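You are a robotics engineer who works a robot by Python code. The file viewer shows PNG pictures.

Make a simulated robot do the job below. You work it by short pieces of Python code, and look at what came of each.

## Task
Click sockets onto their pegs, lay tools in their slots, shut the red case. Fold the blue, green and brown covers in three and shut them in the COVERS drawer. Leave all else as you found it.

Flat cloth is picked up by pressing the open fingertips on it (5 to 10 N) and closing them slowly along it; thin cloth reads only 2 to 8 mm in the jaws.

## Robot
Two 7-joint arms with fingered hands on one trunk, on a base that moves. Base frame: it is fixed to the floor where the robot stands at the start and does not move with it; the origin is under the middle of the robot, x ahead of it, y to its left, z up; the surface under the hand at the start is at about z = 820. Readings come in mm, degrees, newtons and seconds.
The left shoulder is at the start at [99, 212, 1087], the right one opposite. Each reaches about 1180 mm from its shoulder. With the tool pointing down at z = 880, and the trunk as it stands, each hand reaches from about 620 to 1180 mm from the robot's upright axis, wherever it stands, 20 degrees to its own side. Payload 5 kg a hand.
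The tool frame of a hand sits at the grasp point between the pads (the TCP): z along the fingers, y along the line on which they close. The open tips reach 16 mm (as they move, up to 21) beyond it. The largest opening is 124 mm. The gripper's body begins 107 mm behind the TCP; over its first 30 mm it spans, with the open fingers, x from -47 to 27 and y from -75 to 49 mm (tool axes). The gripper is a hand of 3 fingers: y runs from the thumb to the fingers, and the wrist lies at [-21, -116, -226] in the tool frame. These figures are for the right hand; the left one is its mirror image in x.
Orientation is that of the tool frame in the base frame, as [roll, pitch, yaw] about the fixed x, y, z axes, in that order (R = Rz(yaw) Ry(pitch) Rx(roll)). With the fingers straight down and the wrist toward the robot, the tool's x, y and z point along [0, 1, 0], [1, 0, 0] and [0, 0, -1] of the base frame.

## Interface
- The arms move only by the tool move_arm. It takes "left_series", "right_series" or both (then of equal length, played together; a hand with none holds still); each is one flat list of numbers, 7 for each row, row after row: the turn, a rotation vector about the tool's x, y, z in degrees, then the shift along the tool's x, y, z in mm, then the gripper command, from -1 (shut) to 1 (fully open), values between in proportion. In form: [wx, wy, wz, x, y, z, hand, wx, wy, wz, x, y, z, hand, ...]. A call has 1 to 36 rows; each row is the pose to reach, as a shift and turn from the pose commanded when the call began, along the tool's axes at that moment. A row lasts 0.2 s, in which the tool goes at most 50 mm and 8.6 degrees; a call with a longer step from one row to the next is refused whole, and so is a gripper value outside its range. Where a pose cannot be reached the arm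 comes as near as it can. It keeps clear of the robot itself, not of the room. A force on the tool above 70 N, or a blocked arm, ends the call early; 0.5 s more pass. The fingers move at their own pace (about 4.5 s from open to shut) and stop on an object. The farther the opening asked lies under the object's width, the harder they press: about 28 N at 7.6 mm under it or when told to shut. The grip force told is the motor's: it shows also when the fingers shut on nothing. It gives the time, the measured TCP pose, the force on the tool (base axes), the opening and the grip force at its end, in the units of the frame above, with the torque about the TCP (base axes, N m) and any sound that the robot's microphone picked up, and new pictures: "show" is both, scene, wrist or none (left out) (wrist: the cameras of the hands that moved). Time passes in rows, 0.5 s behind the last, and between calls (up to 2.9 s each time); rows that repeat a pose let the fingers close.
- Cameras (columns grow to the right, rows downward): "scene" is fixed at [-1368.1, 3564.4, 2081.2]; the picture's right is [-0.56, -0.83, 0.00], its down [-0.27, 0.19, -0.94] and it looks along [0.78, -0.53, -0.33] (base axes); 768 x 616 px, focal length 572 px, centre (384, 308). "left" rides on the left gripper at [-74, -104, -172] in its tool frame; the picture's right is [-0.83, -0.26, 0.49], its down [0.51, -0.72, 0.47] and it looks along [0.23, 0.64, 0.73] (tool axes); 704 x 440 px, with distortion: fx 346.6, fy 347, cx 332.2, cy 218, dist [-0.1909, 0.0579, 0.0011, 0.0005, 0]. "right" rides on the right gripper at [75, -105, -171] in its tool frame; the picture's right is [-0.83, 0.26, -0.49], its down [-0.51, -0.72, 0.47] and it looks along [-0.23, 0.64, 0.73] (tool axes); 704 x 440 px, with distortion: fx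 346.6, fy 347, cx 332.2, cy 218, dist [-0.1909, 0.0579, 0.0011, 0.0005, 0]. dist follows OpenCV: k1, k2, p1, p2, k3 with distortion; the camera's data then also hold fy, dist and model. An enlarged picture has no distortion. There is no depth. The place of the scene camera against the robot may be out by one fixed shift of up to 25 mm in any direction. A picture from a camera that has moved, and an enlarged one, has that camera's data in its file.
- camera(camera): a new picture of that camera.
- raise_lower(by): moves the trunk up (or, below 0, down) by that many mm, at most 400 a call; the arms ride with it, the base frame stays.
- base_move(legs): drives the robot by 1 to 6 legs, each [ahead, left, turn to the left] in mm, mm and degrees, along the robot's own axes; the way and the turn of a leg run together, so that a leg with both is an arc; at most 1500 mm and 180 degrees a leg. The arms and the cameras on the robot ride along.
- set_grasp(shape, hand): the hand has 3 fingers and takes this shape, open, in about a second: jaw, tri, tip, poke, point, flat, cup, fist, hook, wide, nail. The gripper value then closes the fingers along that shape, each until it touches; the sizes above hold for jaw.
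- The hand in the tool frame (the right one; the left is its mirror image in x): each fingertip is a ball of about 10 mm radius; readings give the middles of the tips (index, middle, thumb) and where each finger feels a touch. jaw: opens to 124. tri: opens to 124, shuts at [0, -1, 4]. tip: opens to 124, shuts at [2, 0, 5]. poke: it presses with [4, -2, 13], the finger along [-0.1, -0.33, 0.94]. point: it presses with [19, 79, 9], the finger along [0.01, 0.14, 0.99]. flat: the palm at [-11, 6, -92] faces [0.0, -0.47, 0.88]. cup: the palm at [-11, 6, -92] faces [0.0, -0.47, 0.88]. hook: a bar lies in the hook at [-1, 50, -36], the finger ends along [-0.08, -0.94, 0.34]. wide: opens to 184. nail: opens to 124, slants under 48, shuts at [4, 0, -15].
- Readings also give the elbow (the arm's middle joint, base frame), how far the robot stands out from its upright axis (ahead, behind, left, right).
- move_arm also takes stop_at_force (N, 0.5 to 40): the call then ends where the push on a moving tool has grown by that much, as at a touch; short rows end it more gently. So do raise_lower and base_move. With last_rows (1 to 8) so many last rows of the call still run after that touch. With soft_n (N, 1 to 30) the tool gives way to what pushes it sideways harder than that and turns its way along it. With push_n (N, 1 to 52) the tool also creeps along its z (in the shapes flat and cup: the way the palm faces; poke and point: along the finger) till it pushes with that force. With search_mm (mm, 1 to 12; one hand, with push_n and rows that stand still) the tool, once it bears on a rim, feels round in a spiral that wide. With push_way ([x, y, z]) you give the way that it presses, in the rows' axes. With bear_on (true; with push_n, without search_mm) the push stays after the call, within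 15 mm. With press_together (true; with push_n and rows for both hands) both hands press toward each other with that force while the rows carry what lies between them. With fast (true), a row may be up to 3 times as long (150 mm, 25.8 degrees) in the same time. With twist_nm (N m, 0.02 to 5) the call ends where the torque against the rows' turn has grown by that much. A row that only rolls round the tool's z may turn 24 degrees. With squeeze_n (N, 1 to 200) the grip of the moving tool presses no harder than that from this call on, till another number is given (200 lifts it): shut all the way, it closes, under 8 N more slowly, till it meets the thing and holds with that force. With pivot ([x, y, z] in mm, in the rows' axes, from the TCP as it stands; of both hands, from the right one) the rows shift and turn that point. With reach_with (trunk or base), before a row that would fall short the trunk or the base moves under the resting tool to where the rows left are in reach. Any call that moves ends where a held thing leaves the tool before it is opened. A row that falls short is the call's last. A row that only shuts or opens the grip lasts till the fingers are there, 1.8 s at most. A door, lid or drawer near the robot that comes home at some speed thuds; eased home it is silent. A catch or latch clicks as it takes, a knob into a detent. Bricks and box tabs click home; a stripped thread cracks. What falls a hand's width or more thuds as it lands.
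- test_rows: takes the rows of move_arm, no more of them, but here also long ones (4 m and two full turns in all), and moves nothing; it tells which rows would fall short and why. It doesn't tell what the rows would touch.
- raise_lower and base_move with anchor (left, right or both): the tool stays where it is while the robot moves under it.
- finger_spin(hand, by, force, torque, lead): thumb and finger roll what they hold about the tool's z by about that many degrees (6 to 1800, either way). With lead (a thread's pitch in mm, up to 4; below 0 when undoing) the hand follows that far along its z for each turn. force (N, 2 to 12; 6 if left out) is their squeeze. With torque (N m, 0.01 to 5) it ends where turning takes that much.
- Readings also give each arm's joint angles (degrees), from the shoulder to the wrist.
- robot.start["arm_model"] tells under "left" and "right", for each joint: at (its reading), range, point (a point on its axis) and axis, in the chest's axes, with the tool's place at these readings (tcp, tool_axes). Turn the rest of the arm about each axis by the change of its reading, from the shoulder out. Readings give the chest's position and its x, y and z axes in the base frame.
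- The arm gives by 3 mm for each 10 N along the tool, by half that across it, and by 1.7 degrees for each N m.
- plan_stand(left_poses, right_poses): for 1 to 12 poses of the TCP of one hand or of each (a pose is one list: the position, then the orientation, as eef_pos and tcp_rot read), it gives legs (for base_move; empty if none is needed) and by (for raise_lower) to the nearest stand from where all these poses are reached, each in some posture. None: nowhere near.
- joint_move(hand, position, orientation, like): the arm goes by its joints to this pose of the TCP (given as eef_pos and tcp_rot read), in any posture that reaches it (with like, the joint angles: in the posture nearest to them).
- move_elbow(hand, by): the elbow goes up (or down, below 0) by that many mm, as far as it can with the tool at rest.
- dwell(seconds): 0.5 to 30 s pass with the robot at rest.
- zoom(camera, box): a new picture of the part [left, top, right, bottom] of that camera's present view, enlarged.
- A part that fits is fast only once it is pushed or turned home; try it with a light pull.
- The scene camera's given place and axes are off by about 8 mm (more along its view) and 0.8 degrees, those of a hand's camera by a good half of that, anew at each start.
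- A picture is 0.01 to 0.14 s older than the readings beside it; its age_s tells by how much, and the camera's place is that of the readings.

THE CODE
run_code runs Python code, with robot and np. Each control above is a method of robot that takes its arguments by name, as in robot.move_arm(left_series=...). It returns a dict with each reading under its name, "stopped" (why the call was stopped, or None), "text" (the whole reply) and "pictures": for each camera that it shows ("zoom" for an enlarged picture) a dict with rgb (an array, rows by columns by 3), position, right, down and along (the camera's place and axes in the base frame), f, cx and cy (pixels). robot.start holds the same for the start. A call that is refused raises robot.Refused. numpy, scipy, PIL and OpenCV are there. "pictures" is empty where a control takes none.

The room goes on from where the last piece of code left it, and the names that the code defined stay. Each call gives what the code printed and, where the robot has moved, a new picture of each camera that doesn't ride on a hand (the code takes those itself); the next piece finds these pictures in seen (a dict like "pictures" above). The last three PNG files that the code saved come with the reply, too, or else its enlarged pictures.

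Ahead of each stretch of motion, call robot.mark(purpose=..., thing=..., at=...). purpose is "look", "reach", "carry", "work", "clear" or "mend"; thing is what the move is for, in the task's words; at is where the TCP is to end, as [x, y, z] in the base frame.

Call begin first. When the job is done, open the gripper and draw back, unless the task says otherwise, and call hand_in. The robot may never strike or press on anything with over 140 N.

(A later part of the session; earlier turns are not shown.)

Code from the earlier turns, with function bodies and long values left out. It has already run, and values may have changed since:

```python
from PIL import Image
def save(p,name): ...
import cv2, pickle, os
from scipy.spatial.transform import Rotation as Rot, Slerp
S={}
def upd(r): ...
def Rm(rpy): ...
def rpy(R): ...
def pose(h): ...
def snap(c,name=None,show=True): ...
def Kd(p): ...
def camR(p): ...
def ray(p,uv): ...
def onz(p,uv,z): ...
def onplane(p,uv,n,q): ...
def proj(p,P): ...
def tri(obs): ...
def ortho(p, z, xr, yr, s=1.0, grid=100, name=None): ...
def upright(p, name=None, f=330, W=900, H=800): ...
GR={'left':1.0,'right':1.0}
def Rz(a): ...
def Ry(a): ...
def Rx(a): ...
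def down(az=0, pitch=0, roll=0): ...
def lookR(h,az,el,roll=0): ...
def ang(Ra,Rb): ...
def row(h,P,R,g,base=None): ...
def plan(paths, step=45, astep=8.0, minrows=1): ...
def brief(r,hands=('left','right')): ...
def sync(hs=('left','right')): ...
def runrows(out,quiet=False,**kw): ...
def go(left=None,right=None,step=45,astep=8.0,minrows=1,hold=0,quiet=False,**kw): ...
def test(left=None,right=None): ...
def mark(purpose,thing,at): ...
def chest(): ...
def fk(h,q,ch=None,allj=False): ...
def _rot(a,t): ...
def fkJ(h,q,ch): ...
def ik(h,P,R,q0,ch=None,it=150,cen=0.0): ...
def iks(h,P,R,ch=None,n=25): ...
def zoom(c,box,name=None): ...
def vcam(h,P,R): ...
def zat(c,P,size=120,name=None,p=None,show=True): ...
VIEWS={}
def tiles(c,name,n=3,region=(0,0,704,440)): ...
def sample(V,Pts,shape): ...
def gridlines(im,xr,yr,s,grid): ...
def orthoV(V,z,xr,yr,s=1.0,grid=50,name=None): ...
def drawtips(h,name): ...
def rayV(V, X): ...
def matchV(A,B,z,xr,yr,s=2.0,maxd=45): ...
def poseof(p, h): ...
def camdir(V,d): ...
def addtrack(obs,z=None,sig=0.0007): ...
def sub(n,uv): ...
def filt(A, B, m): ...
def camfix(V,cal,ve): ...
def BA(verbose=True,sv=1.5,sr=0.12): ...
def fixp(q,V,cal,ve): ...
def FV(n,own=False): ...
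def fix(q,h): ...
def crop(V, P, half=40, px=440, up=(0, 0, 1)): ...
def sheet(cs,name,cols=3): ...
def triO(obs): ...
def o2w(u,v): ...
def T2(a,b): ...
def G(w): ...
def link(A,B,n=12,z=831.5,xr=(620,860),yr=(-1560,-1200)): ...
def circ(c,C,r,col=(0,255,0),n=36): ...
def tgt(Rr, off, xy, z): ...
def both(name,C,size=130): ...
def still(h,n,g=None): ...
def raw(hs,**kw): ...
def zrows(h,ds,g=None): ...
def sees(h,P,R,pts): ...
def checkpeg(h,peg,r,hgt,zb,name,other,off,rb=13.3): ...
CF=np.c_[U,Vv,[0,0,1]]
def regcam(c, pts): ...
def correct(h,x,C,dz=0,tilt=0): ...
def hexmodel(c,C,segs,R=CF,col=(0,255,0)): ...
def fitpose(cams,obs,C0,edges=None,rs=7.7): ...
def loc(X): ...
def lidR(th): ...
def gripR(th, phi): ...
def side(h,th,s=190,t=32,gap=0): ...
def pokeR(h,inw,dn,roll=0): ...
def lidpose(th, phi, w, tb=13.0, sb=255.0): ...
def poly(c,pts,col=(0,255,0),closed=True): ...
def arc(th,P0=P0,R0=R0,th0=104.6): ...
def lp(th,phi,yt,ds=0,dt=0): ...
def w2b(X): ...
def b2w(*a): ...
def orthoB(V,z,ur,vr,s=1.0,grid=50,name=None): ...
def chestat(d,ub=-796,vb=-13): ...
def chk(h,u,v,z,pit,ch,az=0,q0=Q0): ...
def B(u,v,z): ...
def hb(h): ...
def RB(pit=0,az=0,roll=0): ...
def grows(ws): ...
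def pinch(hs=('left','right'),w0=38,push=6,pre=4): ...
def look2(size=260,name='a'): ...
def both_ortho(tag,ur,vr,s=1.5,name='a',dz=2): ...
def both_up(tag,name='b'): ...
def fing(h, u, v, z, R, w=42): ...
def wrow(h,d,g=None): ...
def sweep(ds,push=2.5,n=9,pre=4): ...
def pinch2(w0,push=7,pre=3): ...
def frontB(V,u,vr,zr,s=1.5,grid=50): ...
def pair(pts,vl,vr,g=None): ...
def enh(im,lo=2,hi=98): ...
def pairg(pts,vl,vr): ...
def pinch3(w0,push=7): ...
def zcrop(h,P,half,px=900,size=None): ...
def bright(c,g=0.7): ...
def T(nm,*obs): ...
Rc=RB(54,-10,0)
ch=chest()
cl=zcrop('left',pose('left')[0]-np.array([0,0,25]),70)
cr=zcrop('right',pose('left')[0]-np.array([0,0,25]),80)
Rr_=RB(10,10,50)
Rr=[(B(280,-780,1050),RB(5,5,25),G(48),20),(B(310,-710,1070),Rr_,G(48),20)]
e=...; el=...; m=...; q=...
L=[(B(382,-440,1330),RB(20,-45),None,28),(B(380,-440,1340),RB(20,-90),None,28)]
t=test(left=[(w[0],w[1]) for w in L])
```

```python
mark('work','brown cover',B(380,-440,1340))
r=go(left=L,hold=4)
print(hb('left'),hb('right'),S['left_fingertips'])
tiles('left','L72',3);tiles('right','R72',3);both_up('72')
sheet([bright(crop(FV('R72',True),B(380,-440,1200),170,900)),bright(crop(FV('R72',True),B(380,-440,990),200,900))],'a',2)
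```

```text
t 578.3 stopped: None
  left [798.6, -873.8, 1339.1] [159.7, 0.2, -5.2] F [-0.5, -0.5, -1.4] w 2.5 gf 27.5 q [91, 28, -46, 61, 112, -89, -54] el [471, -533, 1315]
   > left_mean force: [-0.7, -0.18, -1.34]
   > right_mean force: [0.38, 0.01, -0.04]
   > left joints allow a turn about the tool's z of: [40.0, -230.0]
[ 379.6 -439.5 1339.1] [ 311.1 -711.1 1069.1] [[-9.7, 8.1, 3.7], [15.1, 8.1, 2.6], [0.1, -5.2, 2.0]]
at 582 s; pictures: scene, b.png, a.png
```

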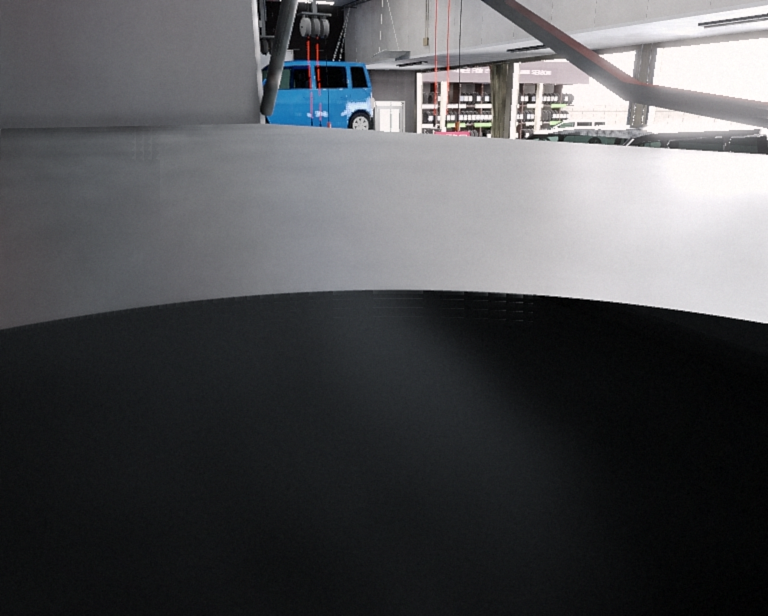

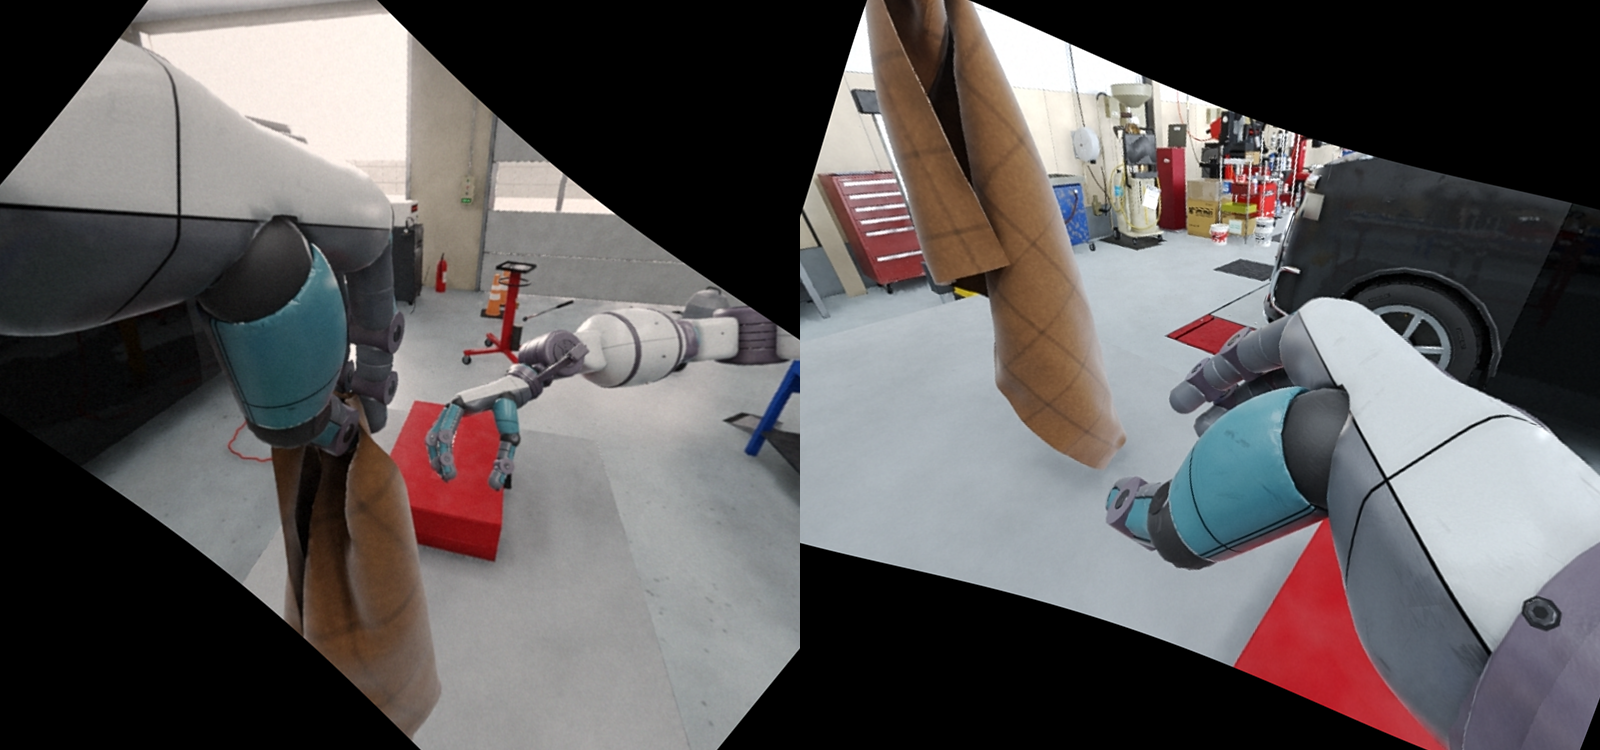

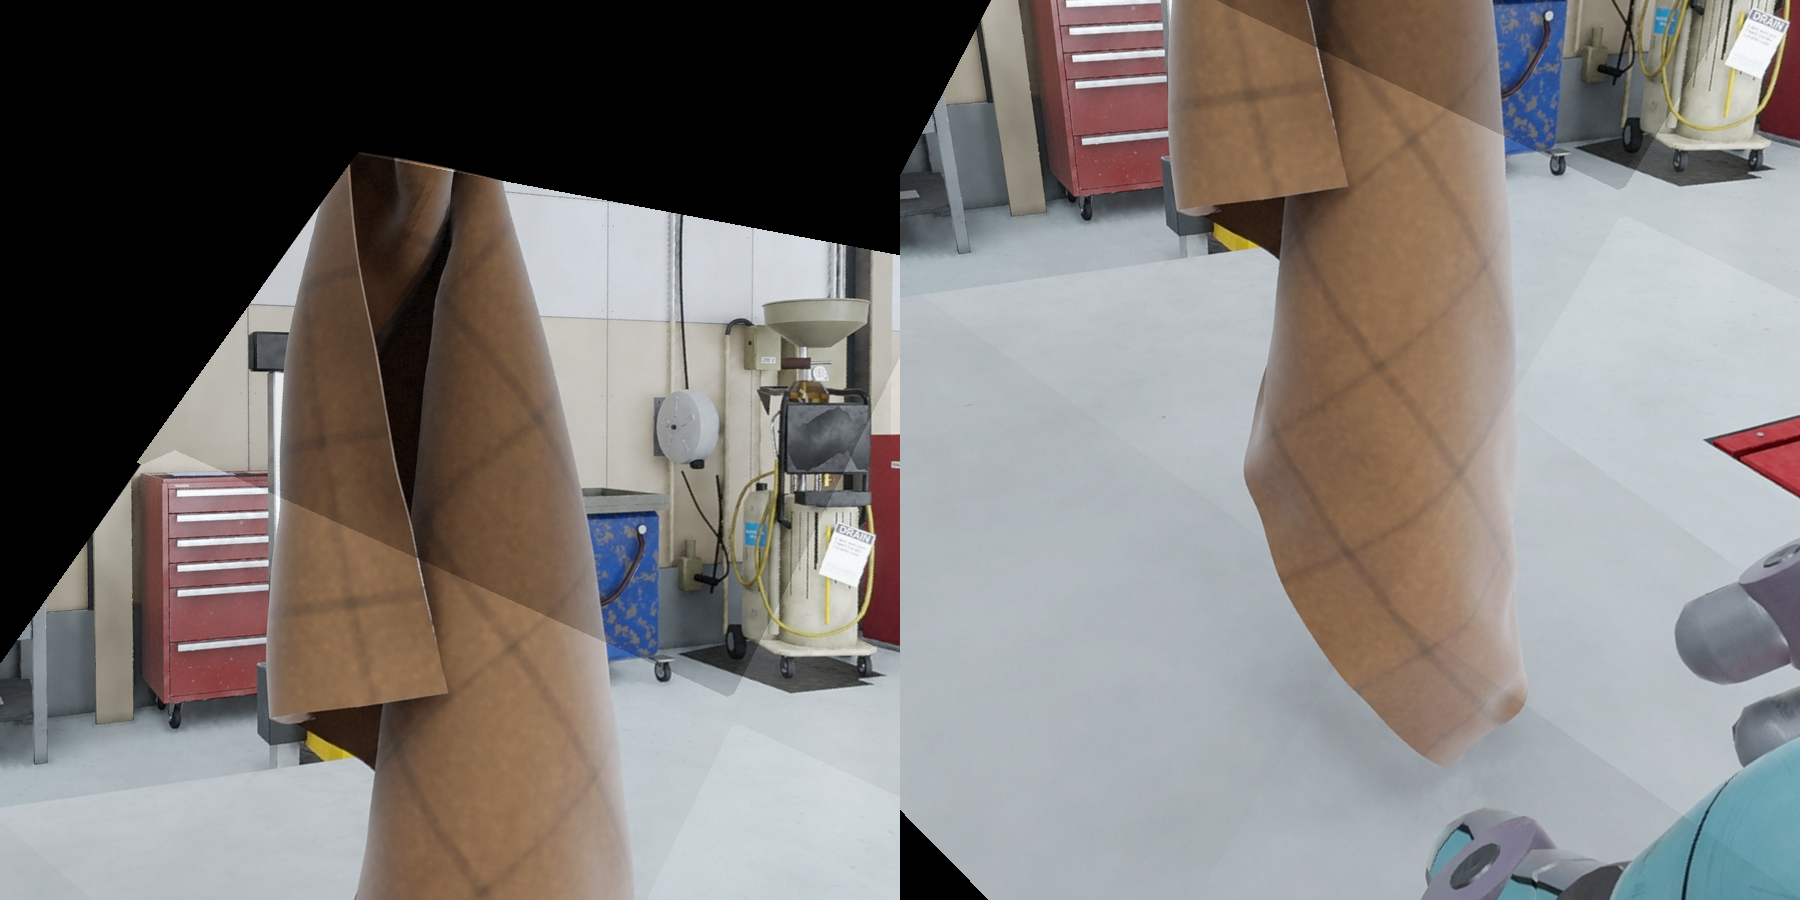

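```python
def iktrack(h,poses,q0,n=8):
    q=np.array(q0,float);P0,R0=pose(h);out=[]
    for P,R in poses:
        rv=Rot.from_matrix(R0.T@R).as_rotvec();mm=999;ee=0
        for k in range(1,n+1):
            q,e,el,m=ik(h,P0+(P-P0)*k/n,R0@Rot.from_rotvec(rv*k/n).as_matrix(),q,cen=1.5,it=50);mm=min(mm,m);ee=max(ee,e)
        out.append((q.round().astype(int).tolist(),round(ee),round(mm),w2b(el).round().astype(int).tolist()));P0,R0=P,R
    return out
for u,v,z in((330,-420,1330),(260,-400,1330)):
  for p,ro in((-20,0),(-40,0),(-60,0),(-20,-25),(-40,-25),(-40,25)):
    o=iktrack('left',[(B(u,v,z),RB(p,-165,ro))],S['left_joint angles']);print(u,p,ro,RB(p,-165,ro)[:,2].round(2),o)
```

```text
330 -20 0 [ 0.3  0.1 -0.9] [([119, 24, -95, 66, 119, -108, -120], 0, 7, [19, -168, 1503])]
330 -40 0 [ 0.6  0.1 -0.8] [([121, 30, -95, 84, 104, -96, -111], 0, 17, [-4, -122, 1511])]
330 -60 0 [ 0.8  0.1 -0.5] [([121, 34, -96, 99, 85, -89, -101], 0, 22, [-18, -94, 1506])]
330 -20 -25 [ 0.2  0.5 -0.8] [([126, 10, -117, 54, 125, -115, -115], 6, 0, [30, -277, 1547])]
330 -40 -25 [ 0.5  0.5 -0.7] [([126, 17, -109, 72, 107, -106, -100], 0, 9, [17, -221, 1553])]
330 -40 25 [ 0.7 -0.3 -0.7] [([110, 40, -78, 89, 105, -89, -128], 0, 21, [-25, -52, 1431])]
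260 -20 0 [ 0.3  0.1 -0.9] [([121, 33, -95, 82, 122, -105, -112], 0, 10, [-12, -103, 1506])]
260 -40 0 [ 0.6  0.1 -0.8] [([123, 37, -95, 97, 106, -96, -105], 0, 18, [-35, -72, 1515])]
260 -60 0 [ 0.8  0.1 -0.5] [([124, 40, -96, 110, 87, -90, -95], 0, 23, [-48, -53, 1512])]
260 -20 -25 [ 0.2  0.5 -0.8] [([127, 20, -110, 73, 124, -114, -104], 0, 1, [9, -195, 1554])]
260 -40 -25 [ 0.5  0.5 -0.7] [([130, 24, -109, 87, 110, -105, -92], 0, 10, [-10, -165, 1570])]
260 -40 25 [ 0.7 -0.3 -0.7] [([110, 47, -78, 102, 106, -88, -123], 0, 23, [-63, -6, 1429])]
at 582 s; pictures: none, as the robot has not moved
```

```python
cB=crop(FV('R72',True),B(380,-440,1200),170,900)
o=cB['position'];rB=ray(cB,(447,693))[0]
r1=ray(cB,(428,596))[0];r2=ray(cB,(392,430))[0];r3=ray(cB,(360,265))[0]
d=60.5/np.linalg.norm(r1-r2);print('dist',d,60.5/np.linalg.norm(r2-r3),w2b(o))
PB=w2b(o+rB*d*1.02);print('B',PB.round(),'rel',(PB-hb('left')).round())
for az,p,u in((-120,5,300),(-120,0,260),(-125,-5,280),(-130,-10,280)):
    print(az,p,u,iktrack('left',[(B(u,-430,1335),RB(p,az))],S['left_joint angles']))
for az,ro in((15,75),(25,75),(35,70)):
    print(az,ro,iktrack('right',[(B(330,-600,1140),RB(0,az,ro)),(B(275,-470,1135),RB(0,az,ro))],S['right_joint angles']))
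```

```text
dist 400.37814333542195 407.9168862993574 [ 199.3 -821.1 1214.5]
B [ 368. -463. 1114.] rel [ -12.  -23. -225.]
-120 5 300 [([104, 30, -70, 64, 126, -103, -73], 0, 12, [21, -122, 1400])]
-120 0 260 [([106, 34, -73, 75, 126, -99, -69], 0, 16, [3, -91, 1409])]
-125 -5 280 [([110, 31, -79, 71, 125, -101, -76], 0, 14, [12, -114, 1436])]
-130 -10 280 [([113, 30, -83, 72, 124, -102, -80], 0, 13, [11, -120, 1457])]
15 75 [([47, 25, -19, 87, 94, -61, 27], 0, 48, [-128, -948, 1028]), ([45, 23, -29, 98, 83, -50, 40], 0, 46, [-135, -924, 1010])]
25 75 [([52, 23, -20, 78, 101, -70, 18], 0, 45, [-96, -932, 1048]), ([48, 20, -28, 90, 93, -59, 28], 0, 43, [-110, -902, 1020])]
35 70 [([59, 24, -26, 70, 106, -78, 10], 0, 37, [-60, -933, 1089]), ([55, 20, -32, 83, 99, -68, 20], 0, 38, [-74, -899, 1054])]
at 582 s; pictures: none, as the robot has not moved
```

```python
Rq=RB(0,38,72)
L=[(B(275,-425,1338),RB(14,-115),None,12)]
Rr=[(B(345,-650,1120),RB(4,26,62),G(48),14),(B(350,-585,1150),Rq,G(48),14)]
print(iktrack('left',[w[:2] for w in L],S['left_joint angles']),iktrack('right',[w[:2] for w in Rr],S['right_joint angles']))
t=test(left=[w[:2] for w in L]*2,right=[w[:2] for w in Rr])
if 'every row' in t['text']:
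    mark('reach','brown cover',B(262,-440,1135))
    r=go(left=L,right=Rr,hold=3)
    print(hb('left'),hb('right'),S['left_fingertips'])
    tiles('left','L73',3);tiles('right','R73',3);both_up('73')
    cB3=crop(FV('R73',True),B(262,-440,1140),110,900);save(bright(cB3),'a.png')
```

```text
[([97, 33, -59, 70, 127, -100, -66], 0, 15, [6, -93, 1350])] [([55, 28, -23, 76, 99, -71, 9], 0, 44, [-92, -969, 1077]), ([63, 20, -27, 62, 107, -82, 7], 0, 33, [-33, -906, 1110])]
every row is in reach
left fingertips at the last pose, as now bent (base frame): [[682.0, -851.0, 1335.0], [704.0, -864.0, 1336.0], [697.0, -845.0, 1335.0]]
right fingertips at the last pose, as now bent (base frame): [[781.0, -992.0, 1156.0], [785.0, -999.0, 1133.0], [726.0, -1032.0, 1148.0]]
t 585.8 stopped: None
  left [695.4, -848.4, 1336.8] [165.8, 0.1, -29.9] F [-0.6, -0.3, -1.3] w 2.5 gf 28.1 q [91, 30, -47, 70, 120, -105, -62] el [464, -517, 1312]
  right [757.6, -1016.6, 1149.3] [179.7, -72.0, 123.1] F [0.2, -0.1, 0.0] w 47.3 gf 0.0 q [71, 29, -50, 62, 128, -71, 1] el [347, -1357, 1166]
   > left_mean force: [-0.4, -0.57, -1.3]
   > right_mean force: [0.12, -0.13, -0.1]
   > left joints allow a turn about the tool's z of: [60.0, -260.0]
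   > right joints allow a turn about the tool's z of: [120.0, -60.0]
[ 274.5 -423.5 1336.8] [ 351.6 -585.4 1149.3] [[-9.7, 8.1, 3.7], [15.1, 8.1, 2.6], [0.1, -5.2, 2.0]]
at 590 s; pictures: scene, b.png, a.png
```

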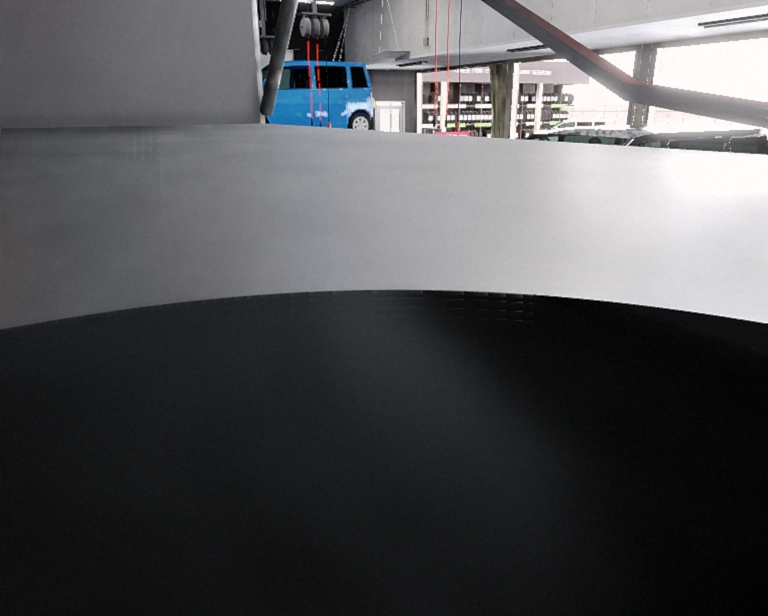

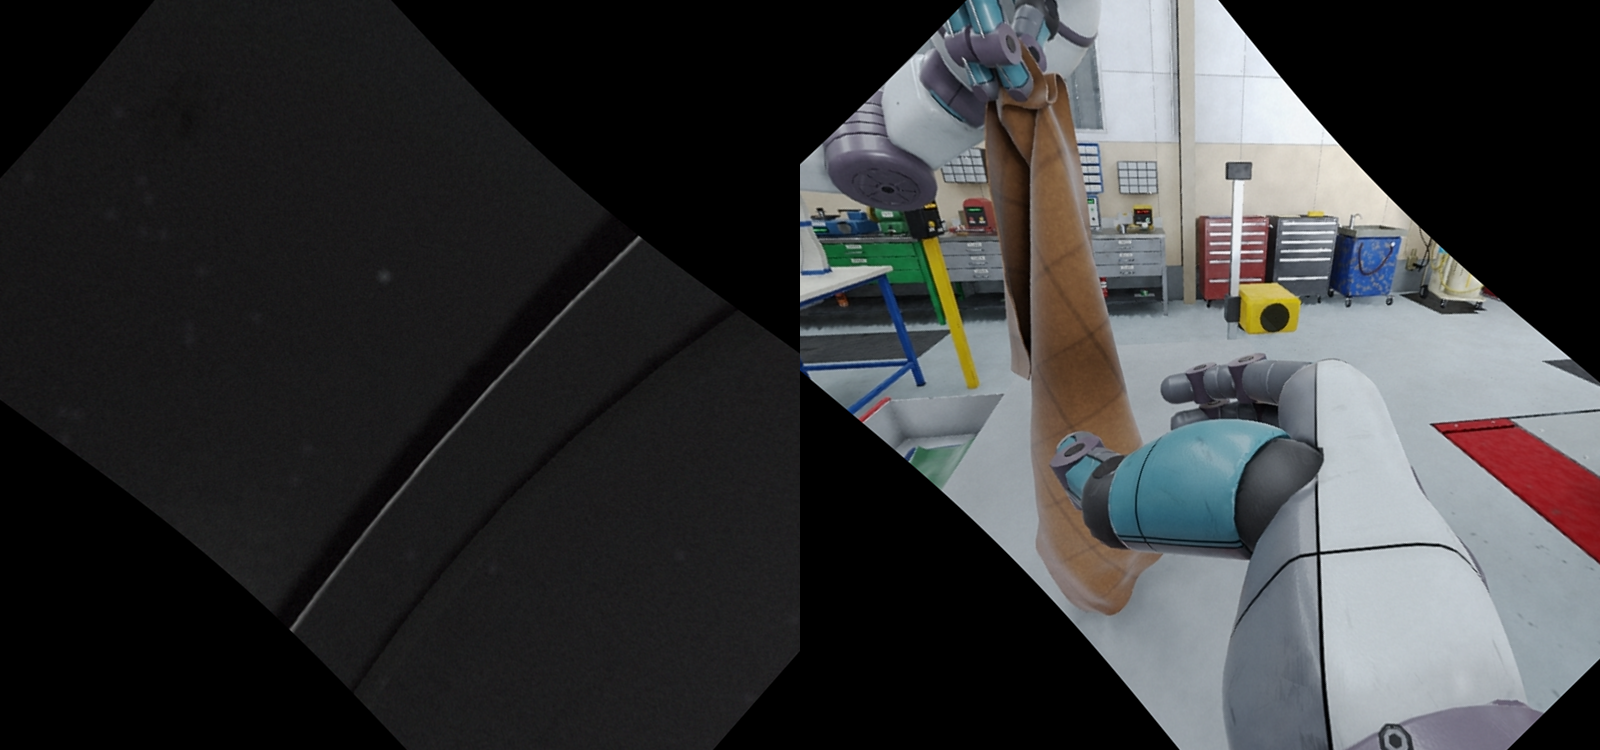

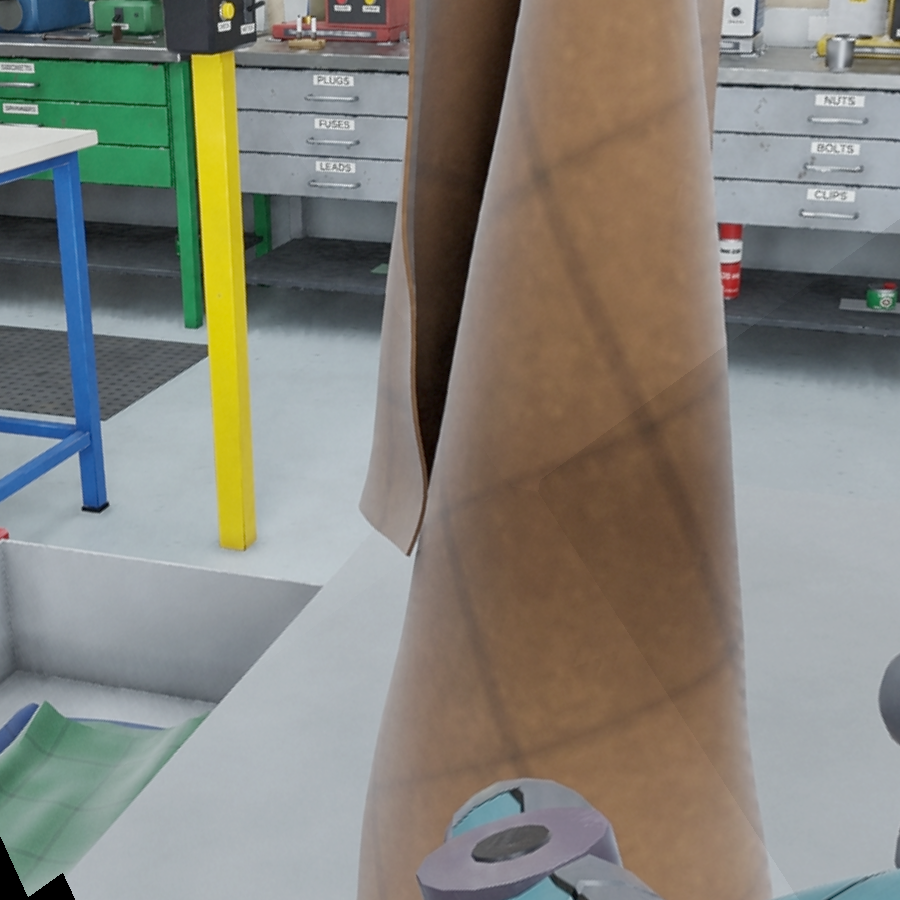

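```python
def moved(c,P_from,P_to,ang):
    Rm_=Rz(ang);return dict(c,position=P_to+Rm_@(c['position']-P_from),right=Rm_@c['right'],down=Rm_@c['down'],along=Rm_@c['along'])
cB2=moved(cB,VIEWS['L72']['pose'][0],VIEWS['L73']['pose'][0],-24.8)
print('cam',w2b(cB3['position']),w2b(cB2['position']))
pB=T('B',(cB2,(447,693)),(cB3,(409,554)))
# edge points: for each point on the edge in view 3, best match on the edge polyline of view 2
E2=np.array([(447,693),(428,596),(412,520),(392,430),(375,345),(360,265),(350,170)],float)
E2d=np.vstack([np.linspace(E2[i],E2[i+1],40) for i in range(len(E2)-1)])
for uv in((426,490),(416,420),(412,330),(404,220),(410,100)):
    best=min((sum(tri([(cB2,p),(cB3,uv)])[1]),tuple(p)) for p in E2d);T(str(uv),(cB2,best[1]),(cB3,uv))
T('long edge',(cB2,(272,716)),(cB3,(360,507)))
tiles('right','R73b',2,region=(0,0,704,440))
top=zcrop('right',pose('left')[0]-np.array([0,0,25]),70);save(bright(top),'a.png')
```

```text
cam [ 360.6 -763.3 1268.7] [ -49.2 -694.3 1212.2]
B [ 251.8 -442.  1112.1] [0.5, 0.5]
(426, 490) [ 254.4 -435.6 1127. ] [0.2, 0.2]
(416, 420) [ 251.3 -433.8 1144.5] [0.0, 0.0]
(412, 330) [ 249.1 -429.7 1166.5] [0.0, 0.0]
(404, 220) [ 245.7 -425.  1192.6] [0.2, 0.2]
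(410, 100) [ 245.1 -417.7 1220.5] [0.0, 0.0]
long edge [ 218.5 -387.6 1100. ] [1.8, 1.8]
at 590 s; pictures: a.png
```

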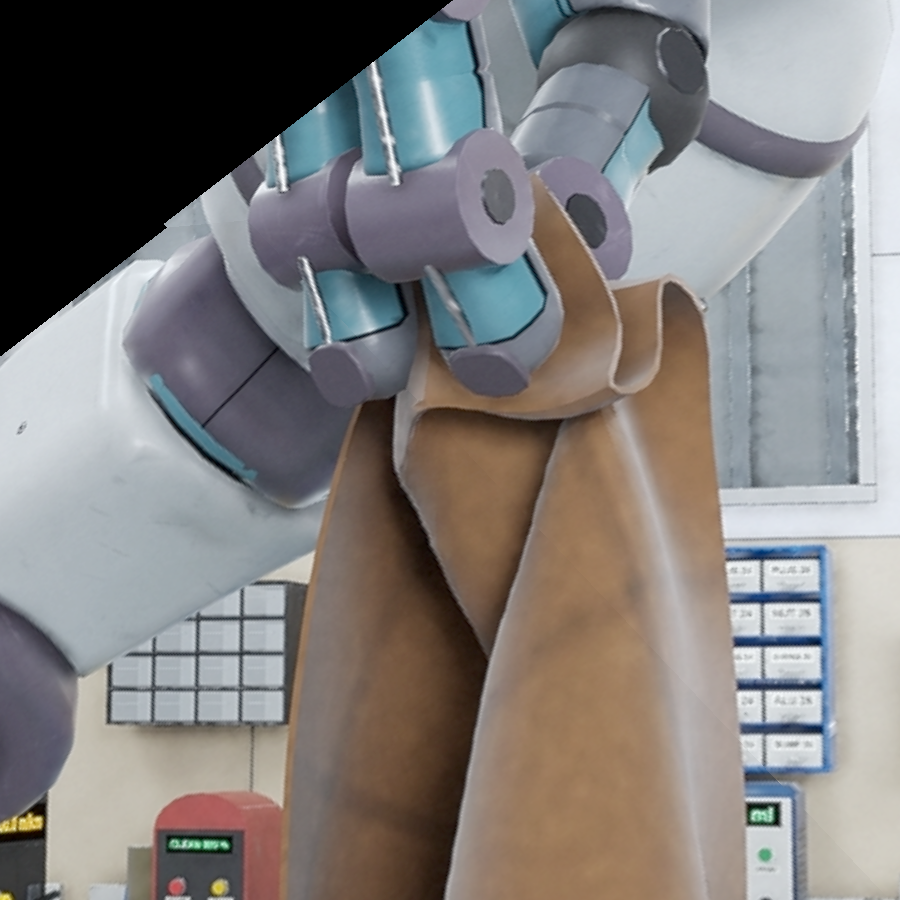

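```python
for a in((515,645),(530,412),(480,890),(595,775),(440,312)):
    for b in((447,505),(650,432),(540,178),(517,757),(737,655)):
        X,e=tri([(cB2,a),(cB3,b)])
        if e[0]<3.5: print(a,b,w2b(X).round(),e)
# silhouettes of the cone -> section at given z
def sil(c,uv,z):
    v=ray(c,uv)[0];o=w2b(c['position']);v=v@CF;return o[:2],v[:2]/np.linalg.norm(v[:2])
import matplotlib;matplotlib.use('Agg');import matplotlib.pyplot as plt
fig,ax=plt.subplots(figsize=(8,8))
for c,uv,col in((cB3,(480,215),'r'),(cB3,(715,215),'r'),(cB2,(415,490),'b'),(cB2,(583,490),'b'),(cB2,(277,490),'g')):
    o,v=sil(c,uv,0);ax.plot([o[1],o[1]+600*v[1]],[o[0],o[0]+600*v[0]],col)
ax.plot([-425,-387.6],[245.7,218.5],'k');ax.set_xlim(-340,-520);ax.set_ylim(180,360);ax.grid();fig.savefig('a.png')
```

```text
(515, 645) (447, 505) [ 267. -459. 1132.] [2.1, 2.1]
(530, 412) (540, 178) [ 286. -453. 1211.] [1.0, 1.0]
(595, 775) (517, 757) [ 290. -479. 1082.] [0.3, 0.3]
Traceback (most recent call last):
  File "code155", line 9, in <module>
    import matplotlib;matplotlib.use('Agg');import matplotlib.pyplot as plt
    ^^^^^^^^^^^^^^^^^
ModuleNotFoundError: No module named 'matplotlib'
at 590 s; pictures: none, as the robot has not moved
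```

```python
def sil(c,uv):
    v=ray(c,uv)[0];o=w2b(c['position']);v=v@CF;return o[:2],v[:2]/np.linalg.norm(v[:2])
im=np.full((900,900,3),255,np.uint8)
def px(u,v): return (int((-340-v)*5),int((360-u)*5))
for k in range(0,181,20):
    cv2.line(im,px(360-k,-340),px(360-k,-520),(220,220,220));cv2.line(im,px(360,-340-k),px(180,-340-k),(220,220,220))
    cv2.putText(im,str(360-k),(2,k*5+12),0,0.45,(0,0,0));cv2.putText(im,str(-340-k),(k*5+2,895),0,0.45,(0,0,0))
for c,uv,col in((cB3,(480,215),(255,0,0)),(cB3,(715,215),(255,0,0)),(cB2,(415,490),(0,0,255)),(cB2,(583,490),(0,0,255)),(cB2,(277,490),(0,160,0))):
    o,v=sil(c,uv);cv2.line(im,px(*o),px(*(o+600*v)),col,2)
for p in((245.7,-425),(249,-430),(252,-442),(218.5,-387.6),(267,-459),(286,-453)): cv2.circle(im,px(*p),6,(0,0,0),-1)
Image.fromarray(im).save('a.png')
```

```text
at 590 s; pictures: a.png
```

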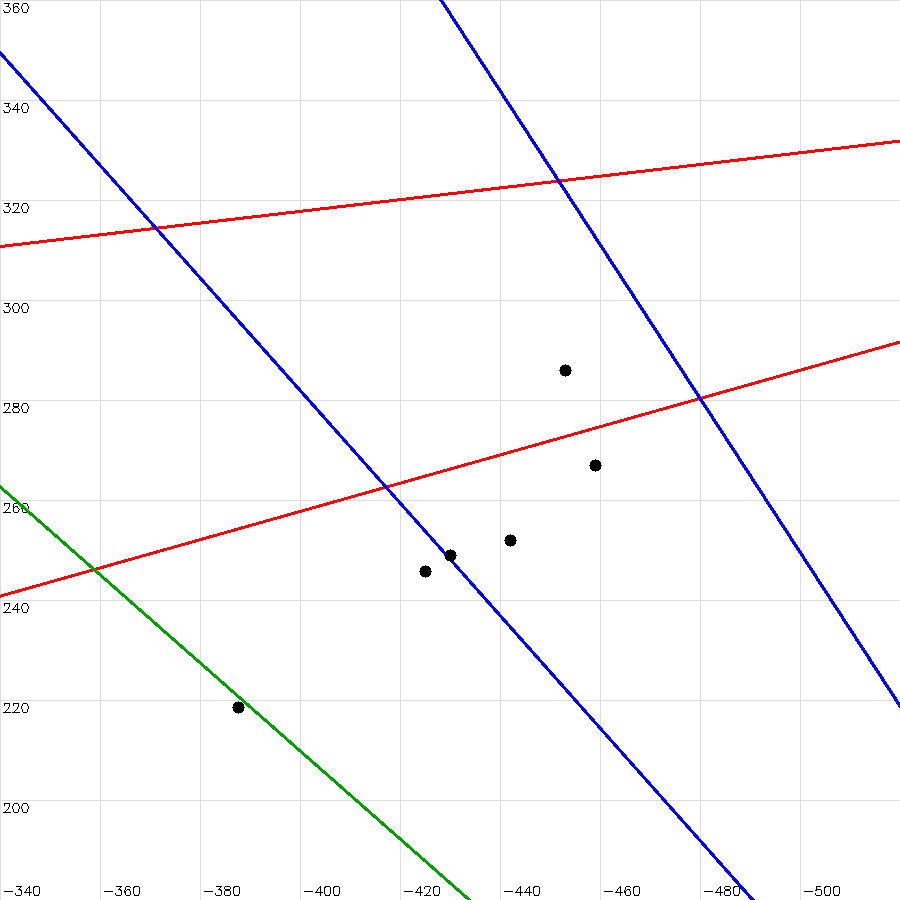

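```python
Rq=RB(0,-20,78)
Rr=[(B(275,-565,1170),RB(0,12,75),G(36),20),(B(232,-515,1188),Rq,G(26),18),(B(233,-462,1188),Rq,G(26),14)]
print(iktrack('right',[w[:2] for w in Rr]+[(B(234,-414,1152),Rq)],S['right_joint angles']))
t=test(right=[w[:2] for w in Rr]+[(B(230,-407,1188),Rq),(B(234,-414,1152),Rq)])
if 'every row' in t['text']:
    r=go(right=Rr,hold=1)
    print(hb('right'),S['right_fingertips'],[w2b(pose('right')[0]+pose('right')[1]@np.array(x)).round() for x in S['right_fingertips']])
    tiles('right','R74',3)
    cB4=zcrop('right',B(248,-430,1160),90);sheet([bright(cB4),upright(FV('R74',True)['p'],f=420,W=900,H=900)],'a',2)
    print(proj(cB4,[B(251.8,-442,1112),B(249,-430,1166.5),B(245.7,-425,1192.6)]).round())
```

```text
[([43, 28, -21, 101, 87, -54, 40], 0, 41, [-158, -969, 1018]), ([29, 18, -21, 126, 24, -53, 88], 0, 18, [-237, -885, 937]), ([31, 14, -27, 124, 17, -53, 92], 0, 19, [-219, -854, 936]), ([30, 11, -31, 120, 10, -49, 94], 0, 20, [-227, -826, 927])]
every row is in reach
right fingertips at the last pose, as now bent (base frame): [[690.0, -844.0, 1159.0], [688.0, -848.0, 1135.0], [627.0, -817.0, 1151.0]]
t 593.6 stopped: None
  right [652.1, -884.2, 1187.5] [-180.0, -78.1, 64.6] F [0.5, -0.1, 0.4] w 27.4 gf 0.1 q [42, 29, -42, 124, 10, -49, 116] el [209, -1347, 1008]
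   > right joints allow a turn about the tool's z of: [110.0, -340.0]
[ 234.6 -463.  1187.5] [[9.3, 21.9, 4.9], [-15.1, 23.1, 5.2], [-0.3, -23.5, 2.9]] [array([ 257., -464., 1196.]), array([ 257., -469., 1172.]), array([ 214., -452., 1187.])]
[[503. 653.]
 [453. 420.]
 [422. 297.]]
at 594 s; pictures: scene, a.png
```

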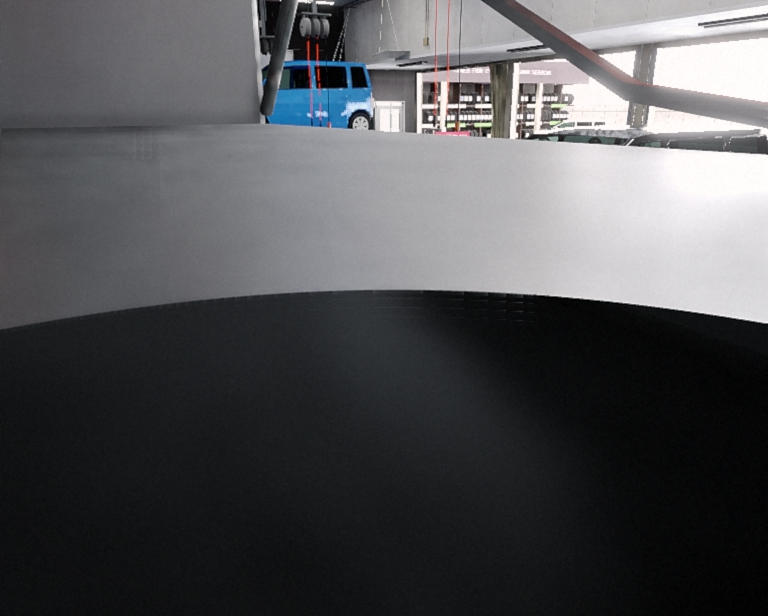

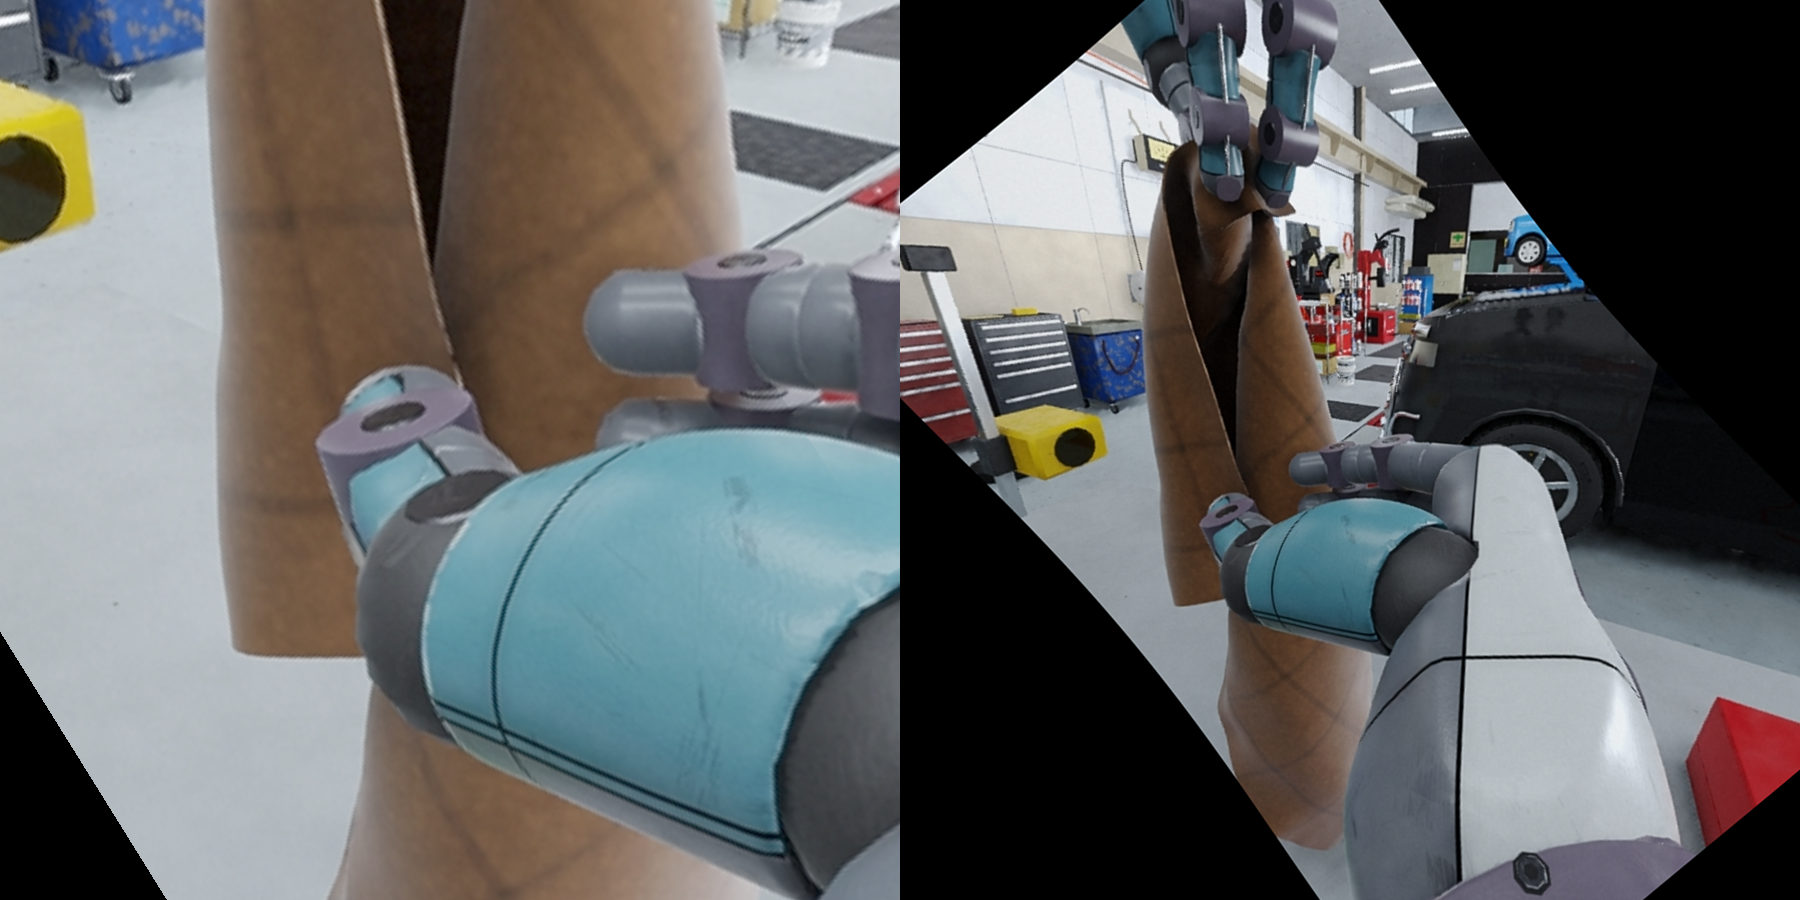

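```python
E4=np.array([(378,0),(398,100),(417,200),(440,300),(462,390)],float);E4d=np.vstack([np.linspace(E4[i],E4[i+1],40) for i in range(len(E4)-1)])
EE=[]
for uv in((412,330),(404,220),(410,100)):
    best=min((sum(tri([(cB4,p),(cB3,uv)])[1]),tuple(p)) for p in E4d);EE.append(T(str(uv),(cB4,best[1]),(cB3,uv)))
T('cone x',(cB4,(665,168)),(cB3,(540,178)))
```

```text
(412, 330) [ 250.7 -431.  1169.7] [2.8, 2.8]
(404, 220) [ 246.8 -428.3 1193.5] [0.1, 0.1]
(410, 100) [ 246.3 -421.1 1221. ] [0.0, 0.0]
cone x [ 286.1 -450.6 1211.3] [1.7, 1.7]
at 594 s; pictures: none, as the robot has not moved
```

```python
r=go(right=[(B(237,-432,1188),Rq,G(26),8),(B(233,-409,1187),Rq,G(26),6)],hold=1)
print(hb('right'),[w2b(pose('right')[0]+pose('right')[1]@np.array(x)).round() for x in S['right_fingertips']])
tiles('right','R75',3)
cB5=zcrop('right',B(245,-418,1180),75);sheet([bright(cB5),upright(FV('R75',True)['p'],f=420,W=900,H=900)],'a',2)
```

```text
t 596.1 stopped: None
  right [657.0, -831.8, 1187.0] [179.5, -78.1, 65.1] F [0.5, -0.4, 0.4] w 27.4 gf 0.0 q [43, 22, -44, 122, 5, -52, 116] el [230, -1298, 994]
   > right joints allow a turn about the tool's z of: [110.0, -330.0]
[ 234.8 -410.4 1187. ] [array([ 258., -412., 1195.]), array([ 257., -417., 1171.]), array([ 214., -400., 1186.])]
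at 598 s; pictures: scene, a.png
```

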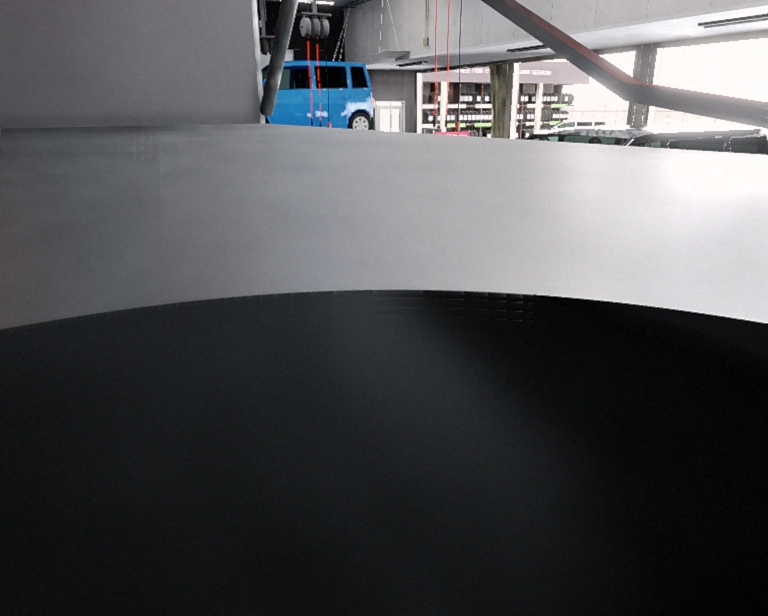

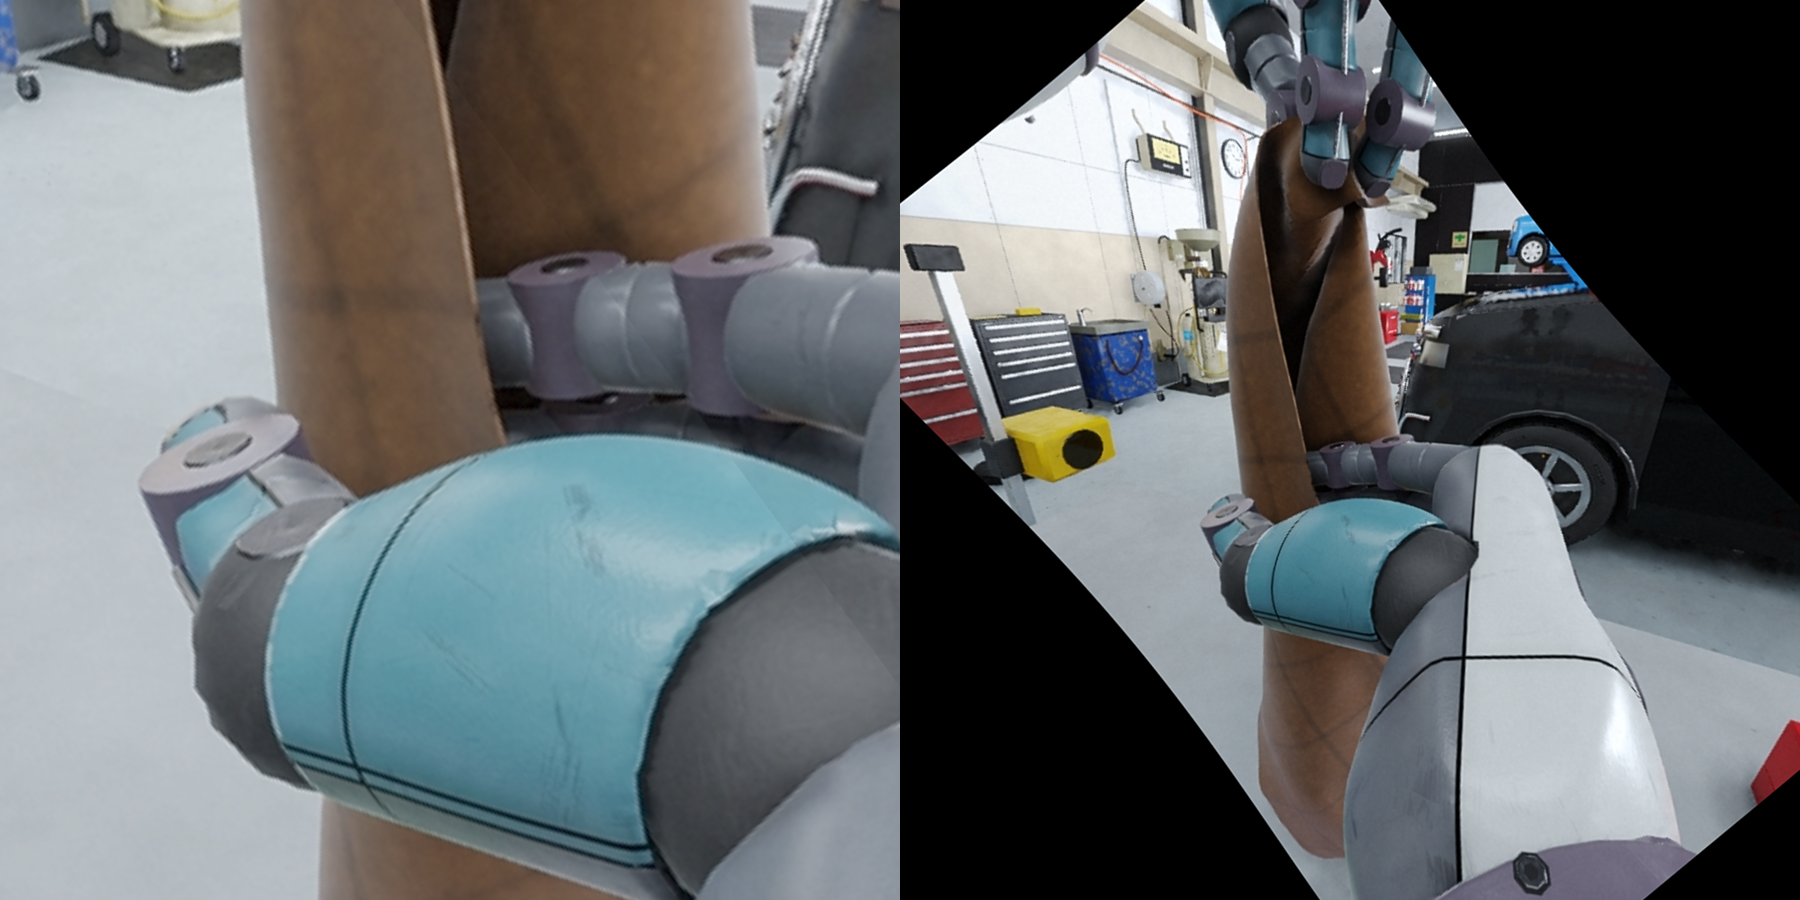

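```python
r=go(right=[(B(236,-409,1147),Rq,G(26),7)],quiet=True)
cB6=zcrop('right',B(245,-418,1140),75)
r=raw(['right'],right_series=grows([0,0]));GR['right']=-1
print(hb('right'),S['right_fingertips'])
tiles('right','R76',3)
cB7=zcrop('right',B(245,-418,1140),75);sheet([bright(cB6),bright(cB7)],'a',2)
save(upright(FV('R76',True)['p'],f=420,W=900,H=900),'b.png')
```

```text
t 604.2 stopped: None
  right [659.7, -830.7, 1146.8] [-180.0, -78.1, 64.6] F [0.6, 0.0, 0.3] w 0.0 gf 28.0 q [40, 22, -44, 119, 3, -47, 116] el [207, -1293, 977]
   > left_mean force: [-0.24, -0.54, -1.54]
   > right_mean force: [0.76, -0.07, 0.37]
   > right joints allow a turn about the tool's z of: [110.0, -330.0]
[ 237.4 -409.  1146.8] [[9.0, 5.2, 4.8], [-15.5, 1.8, 5.7], [-1.2, -11.5, 4.0]]
at 605 s; pictures: scene, a.png, b.png
```

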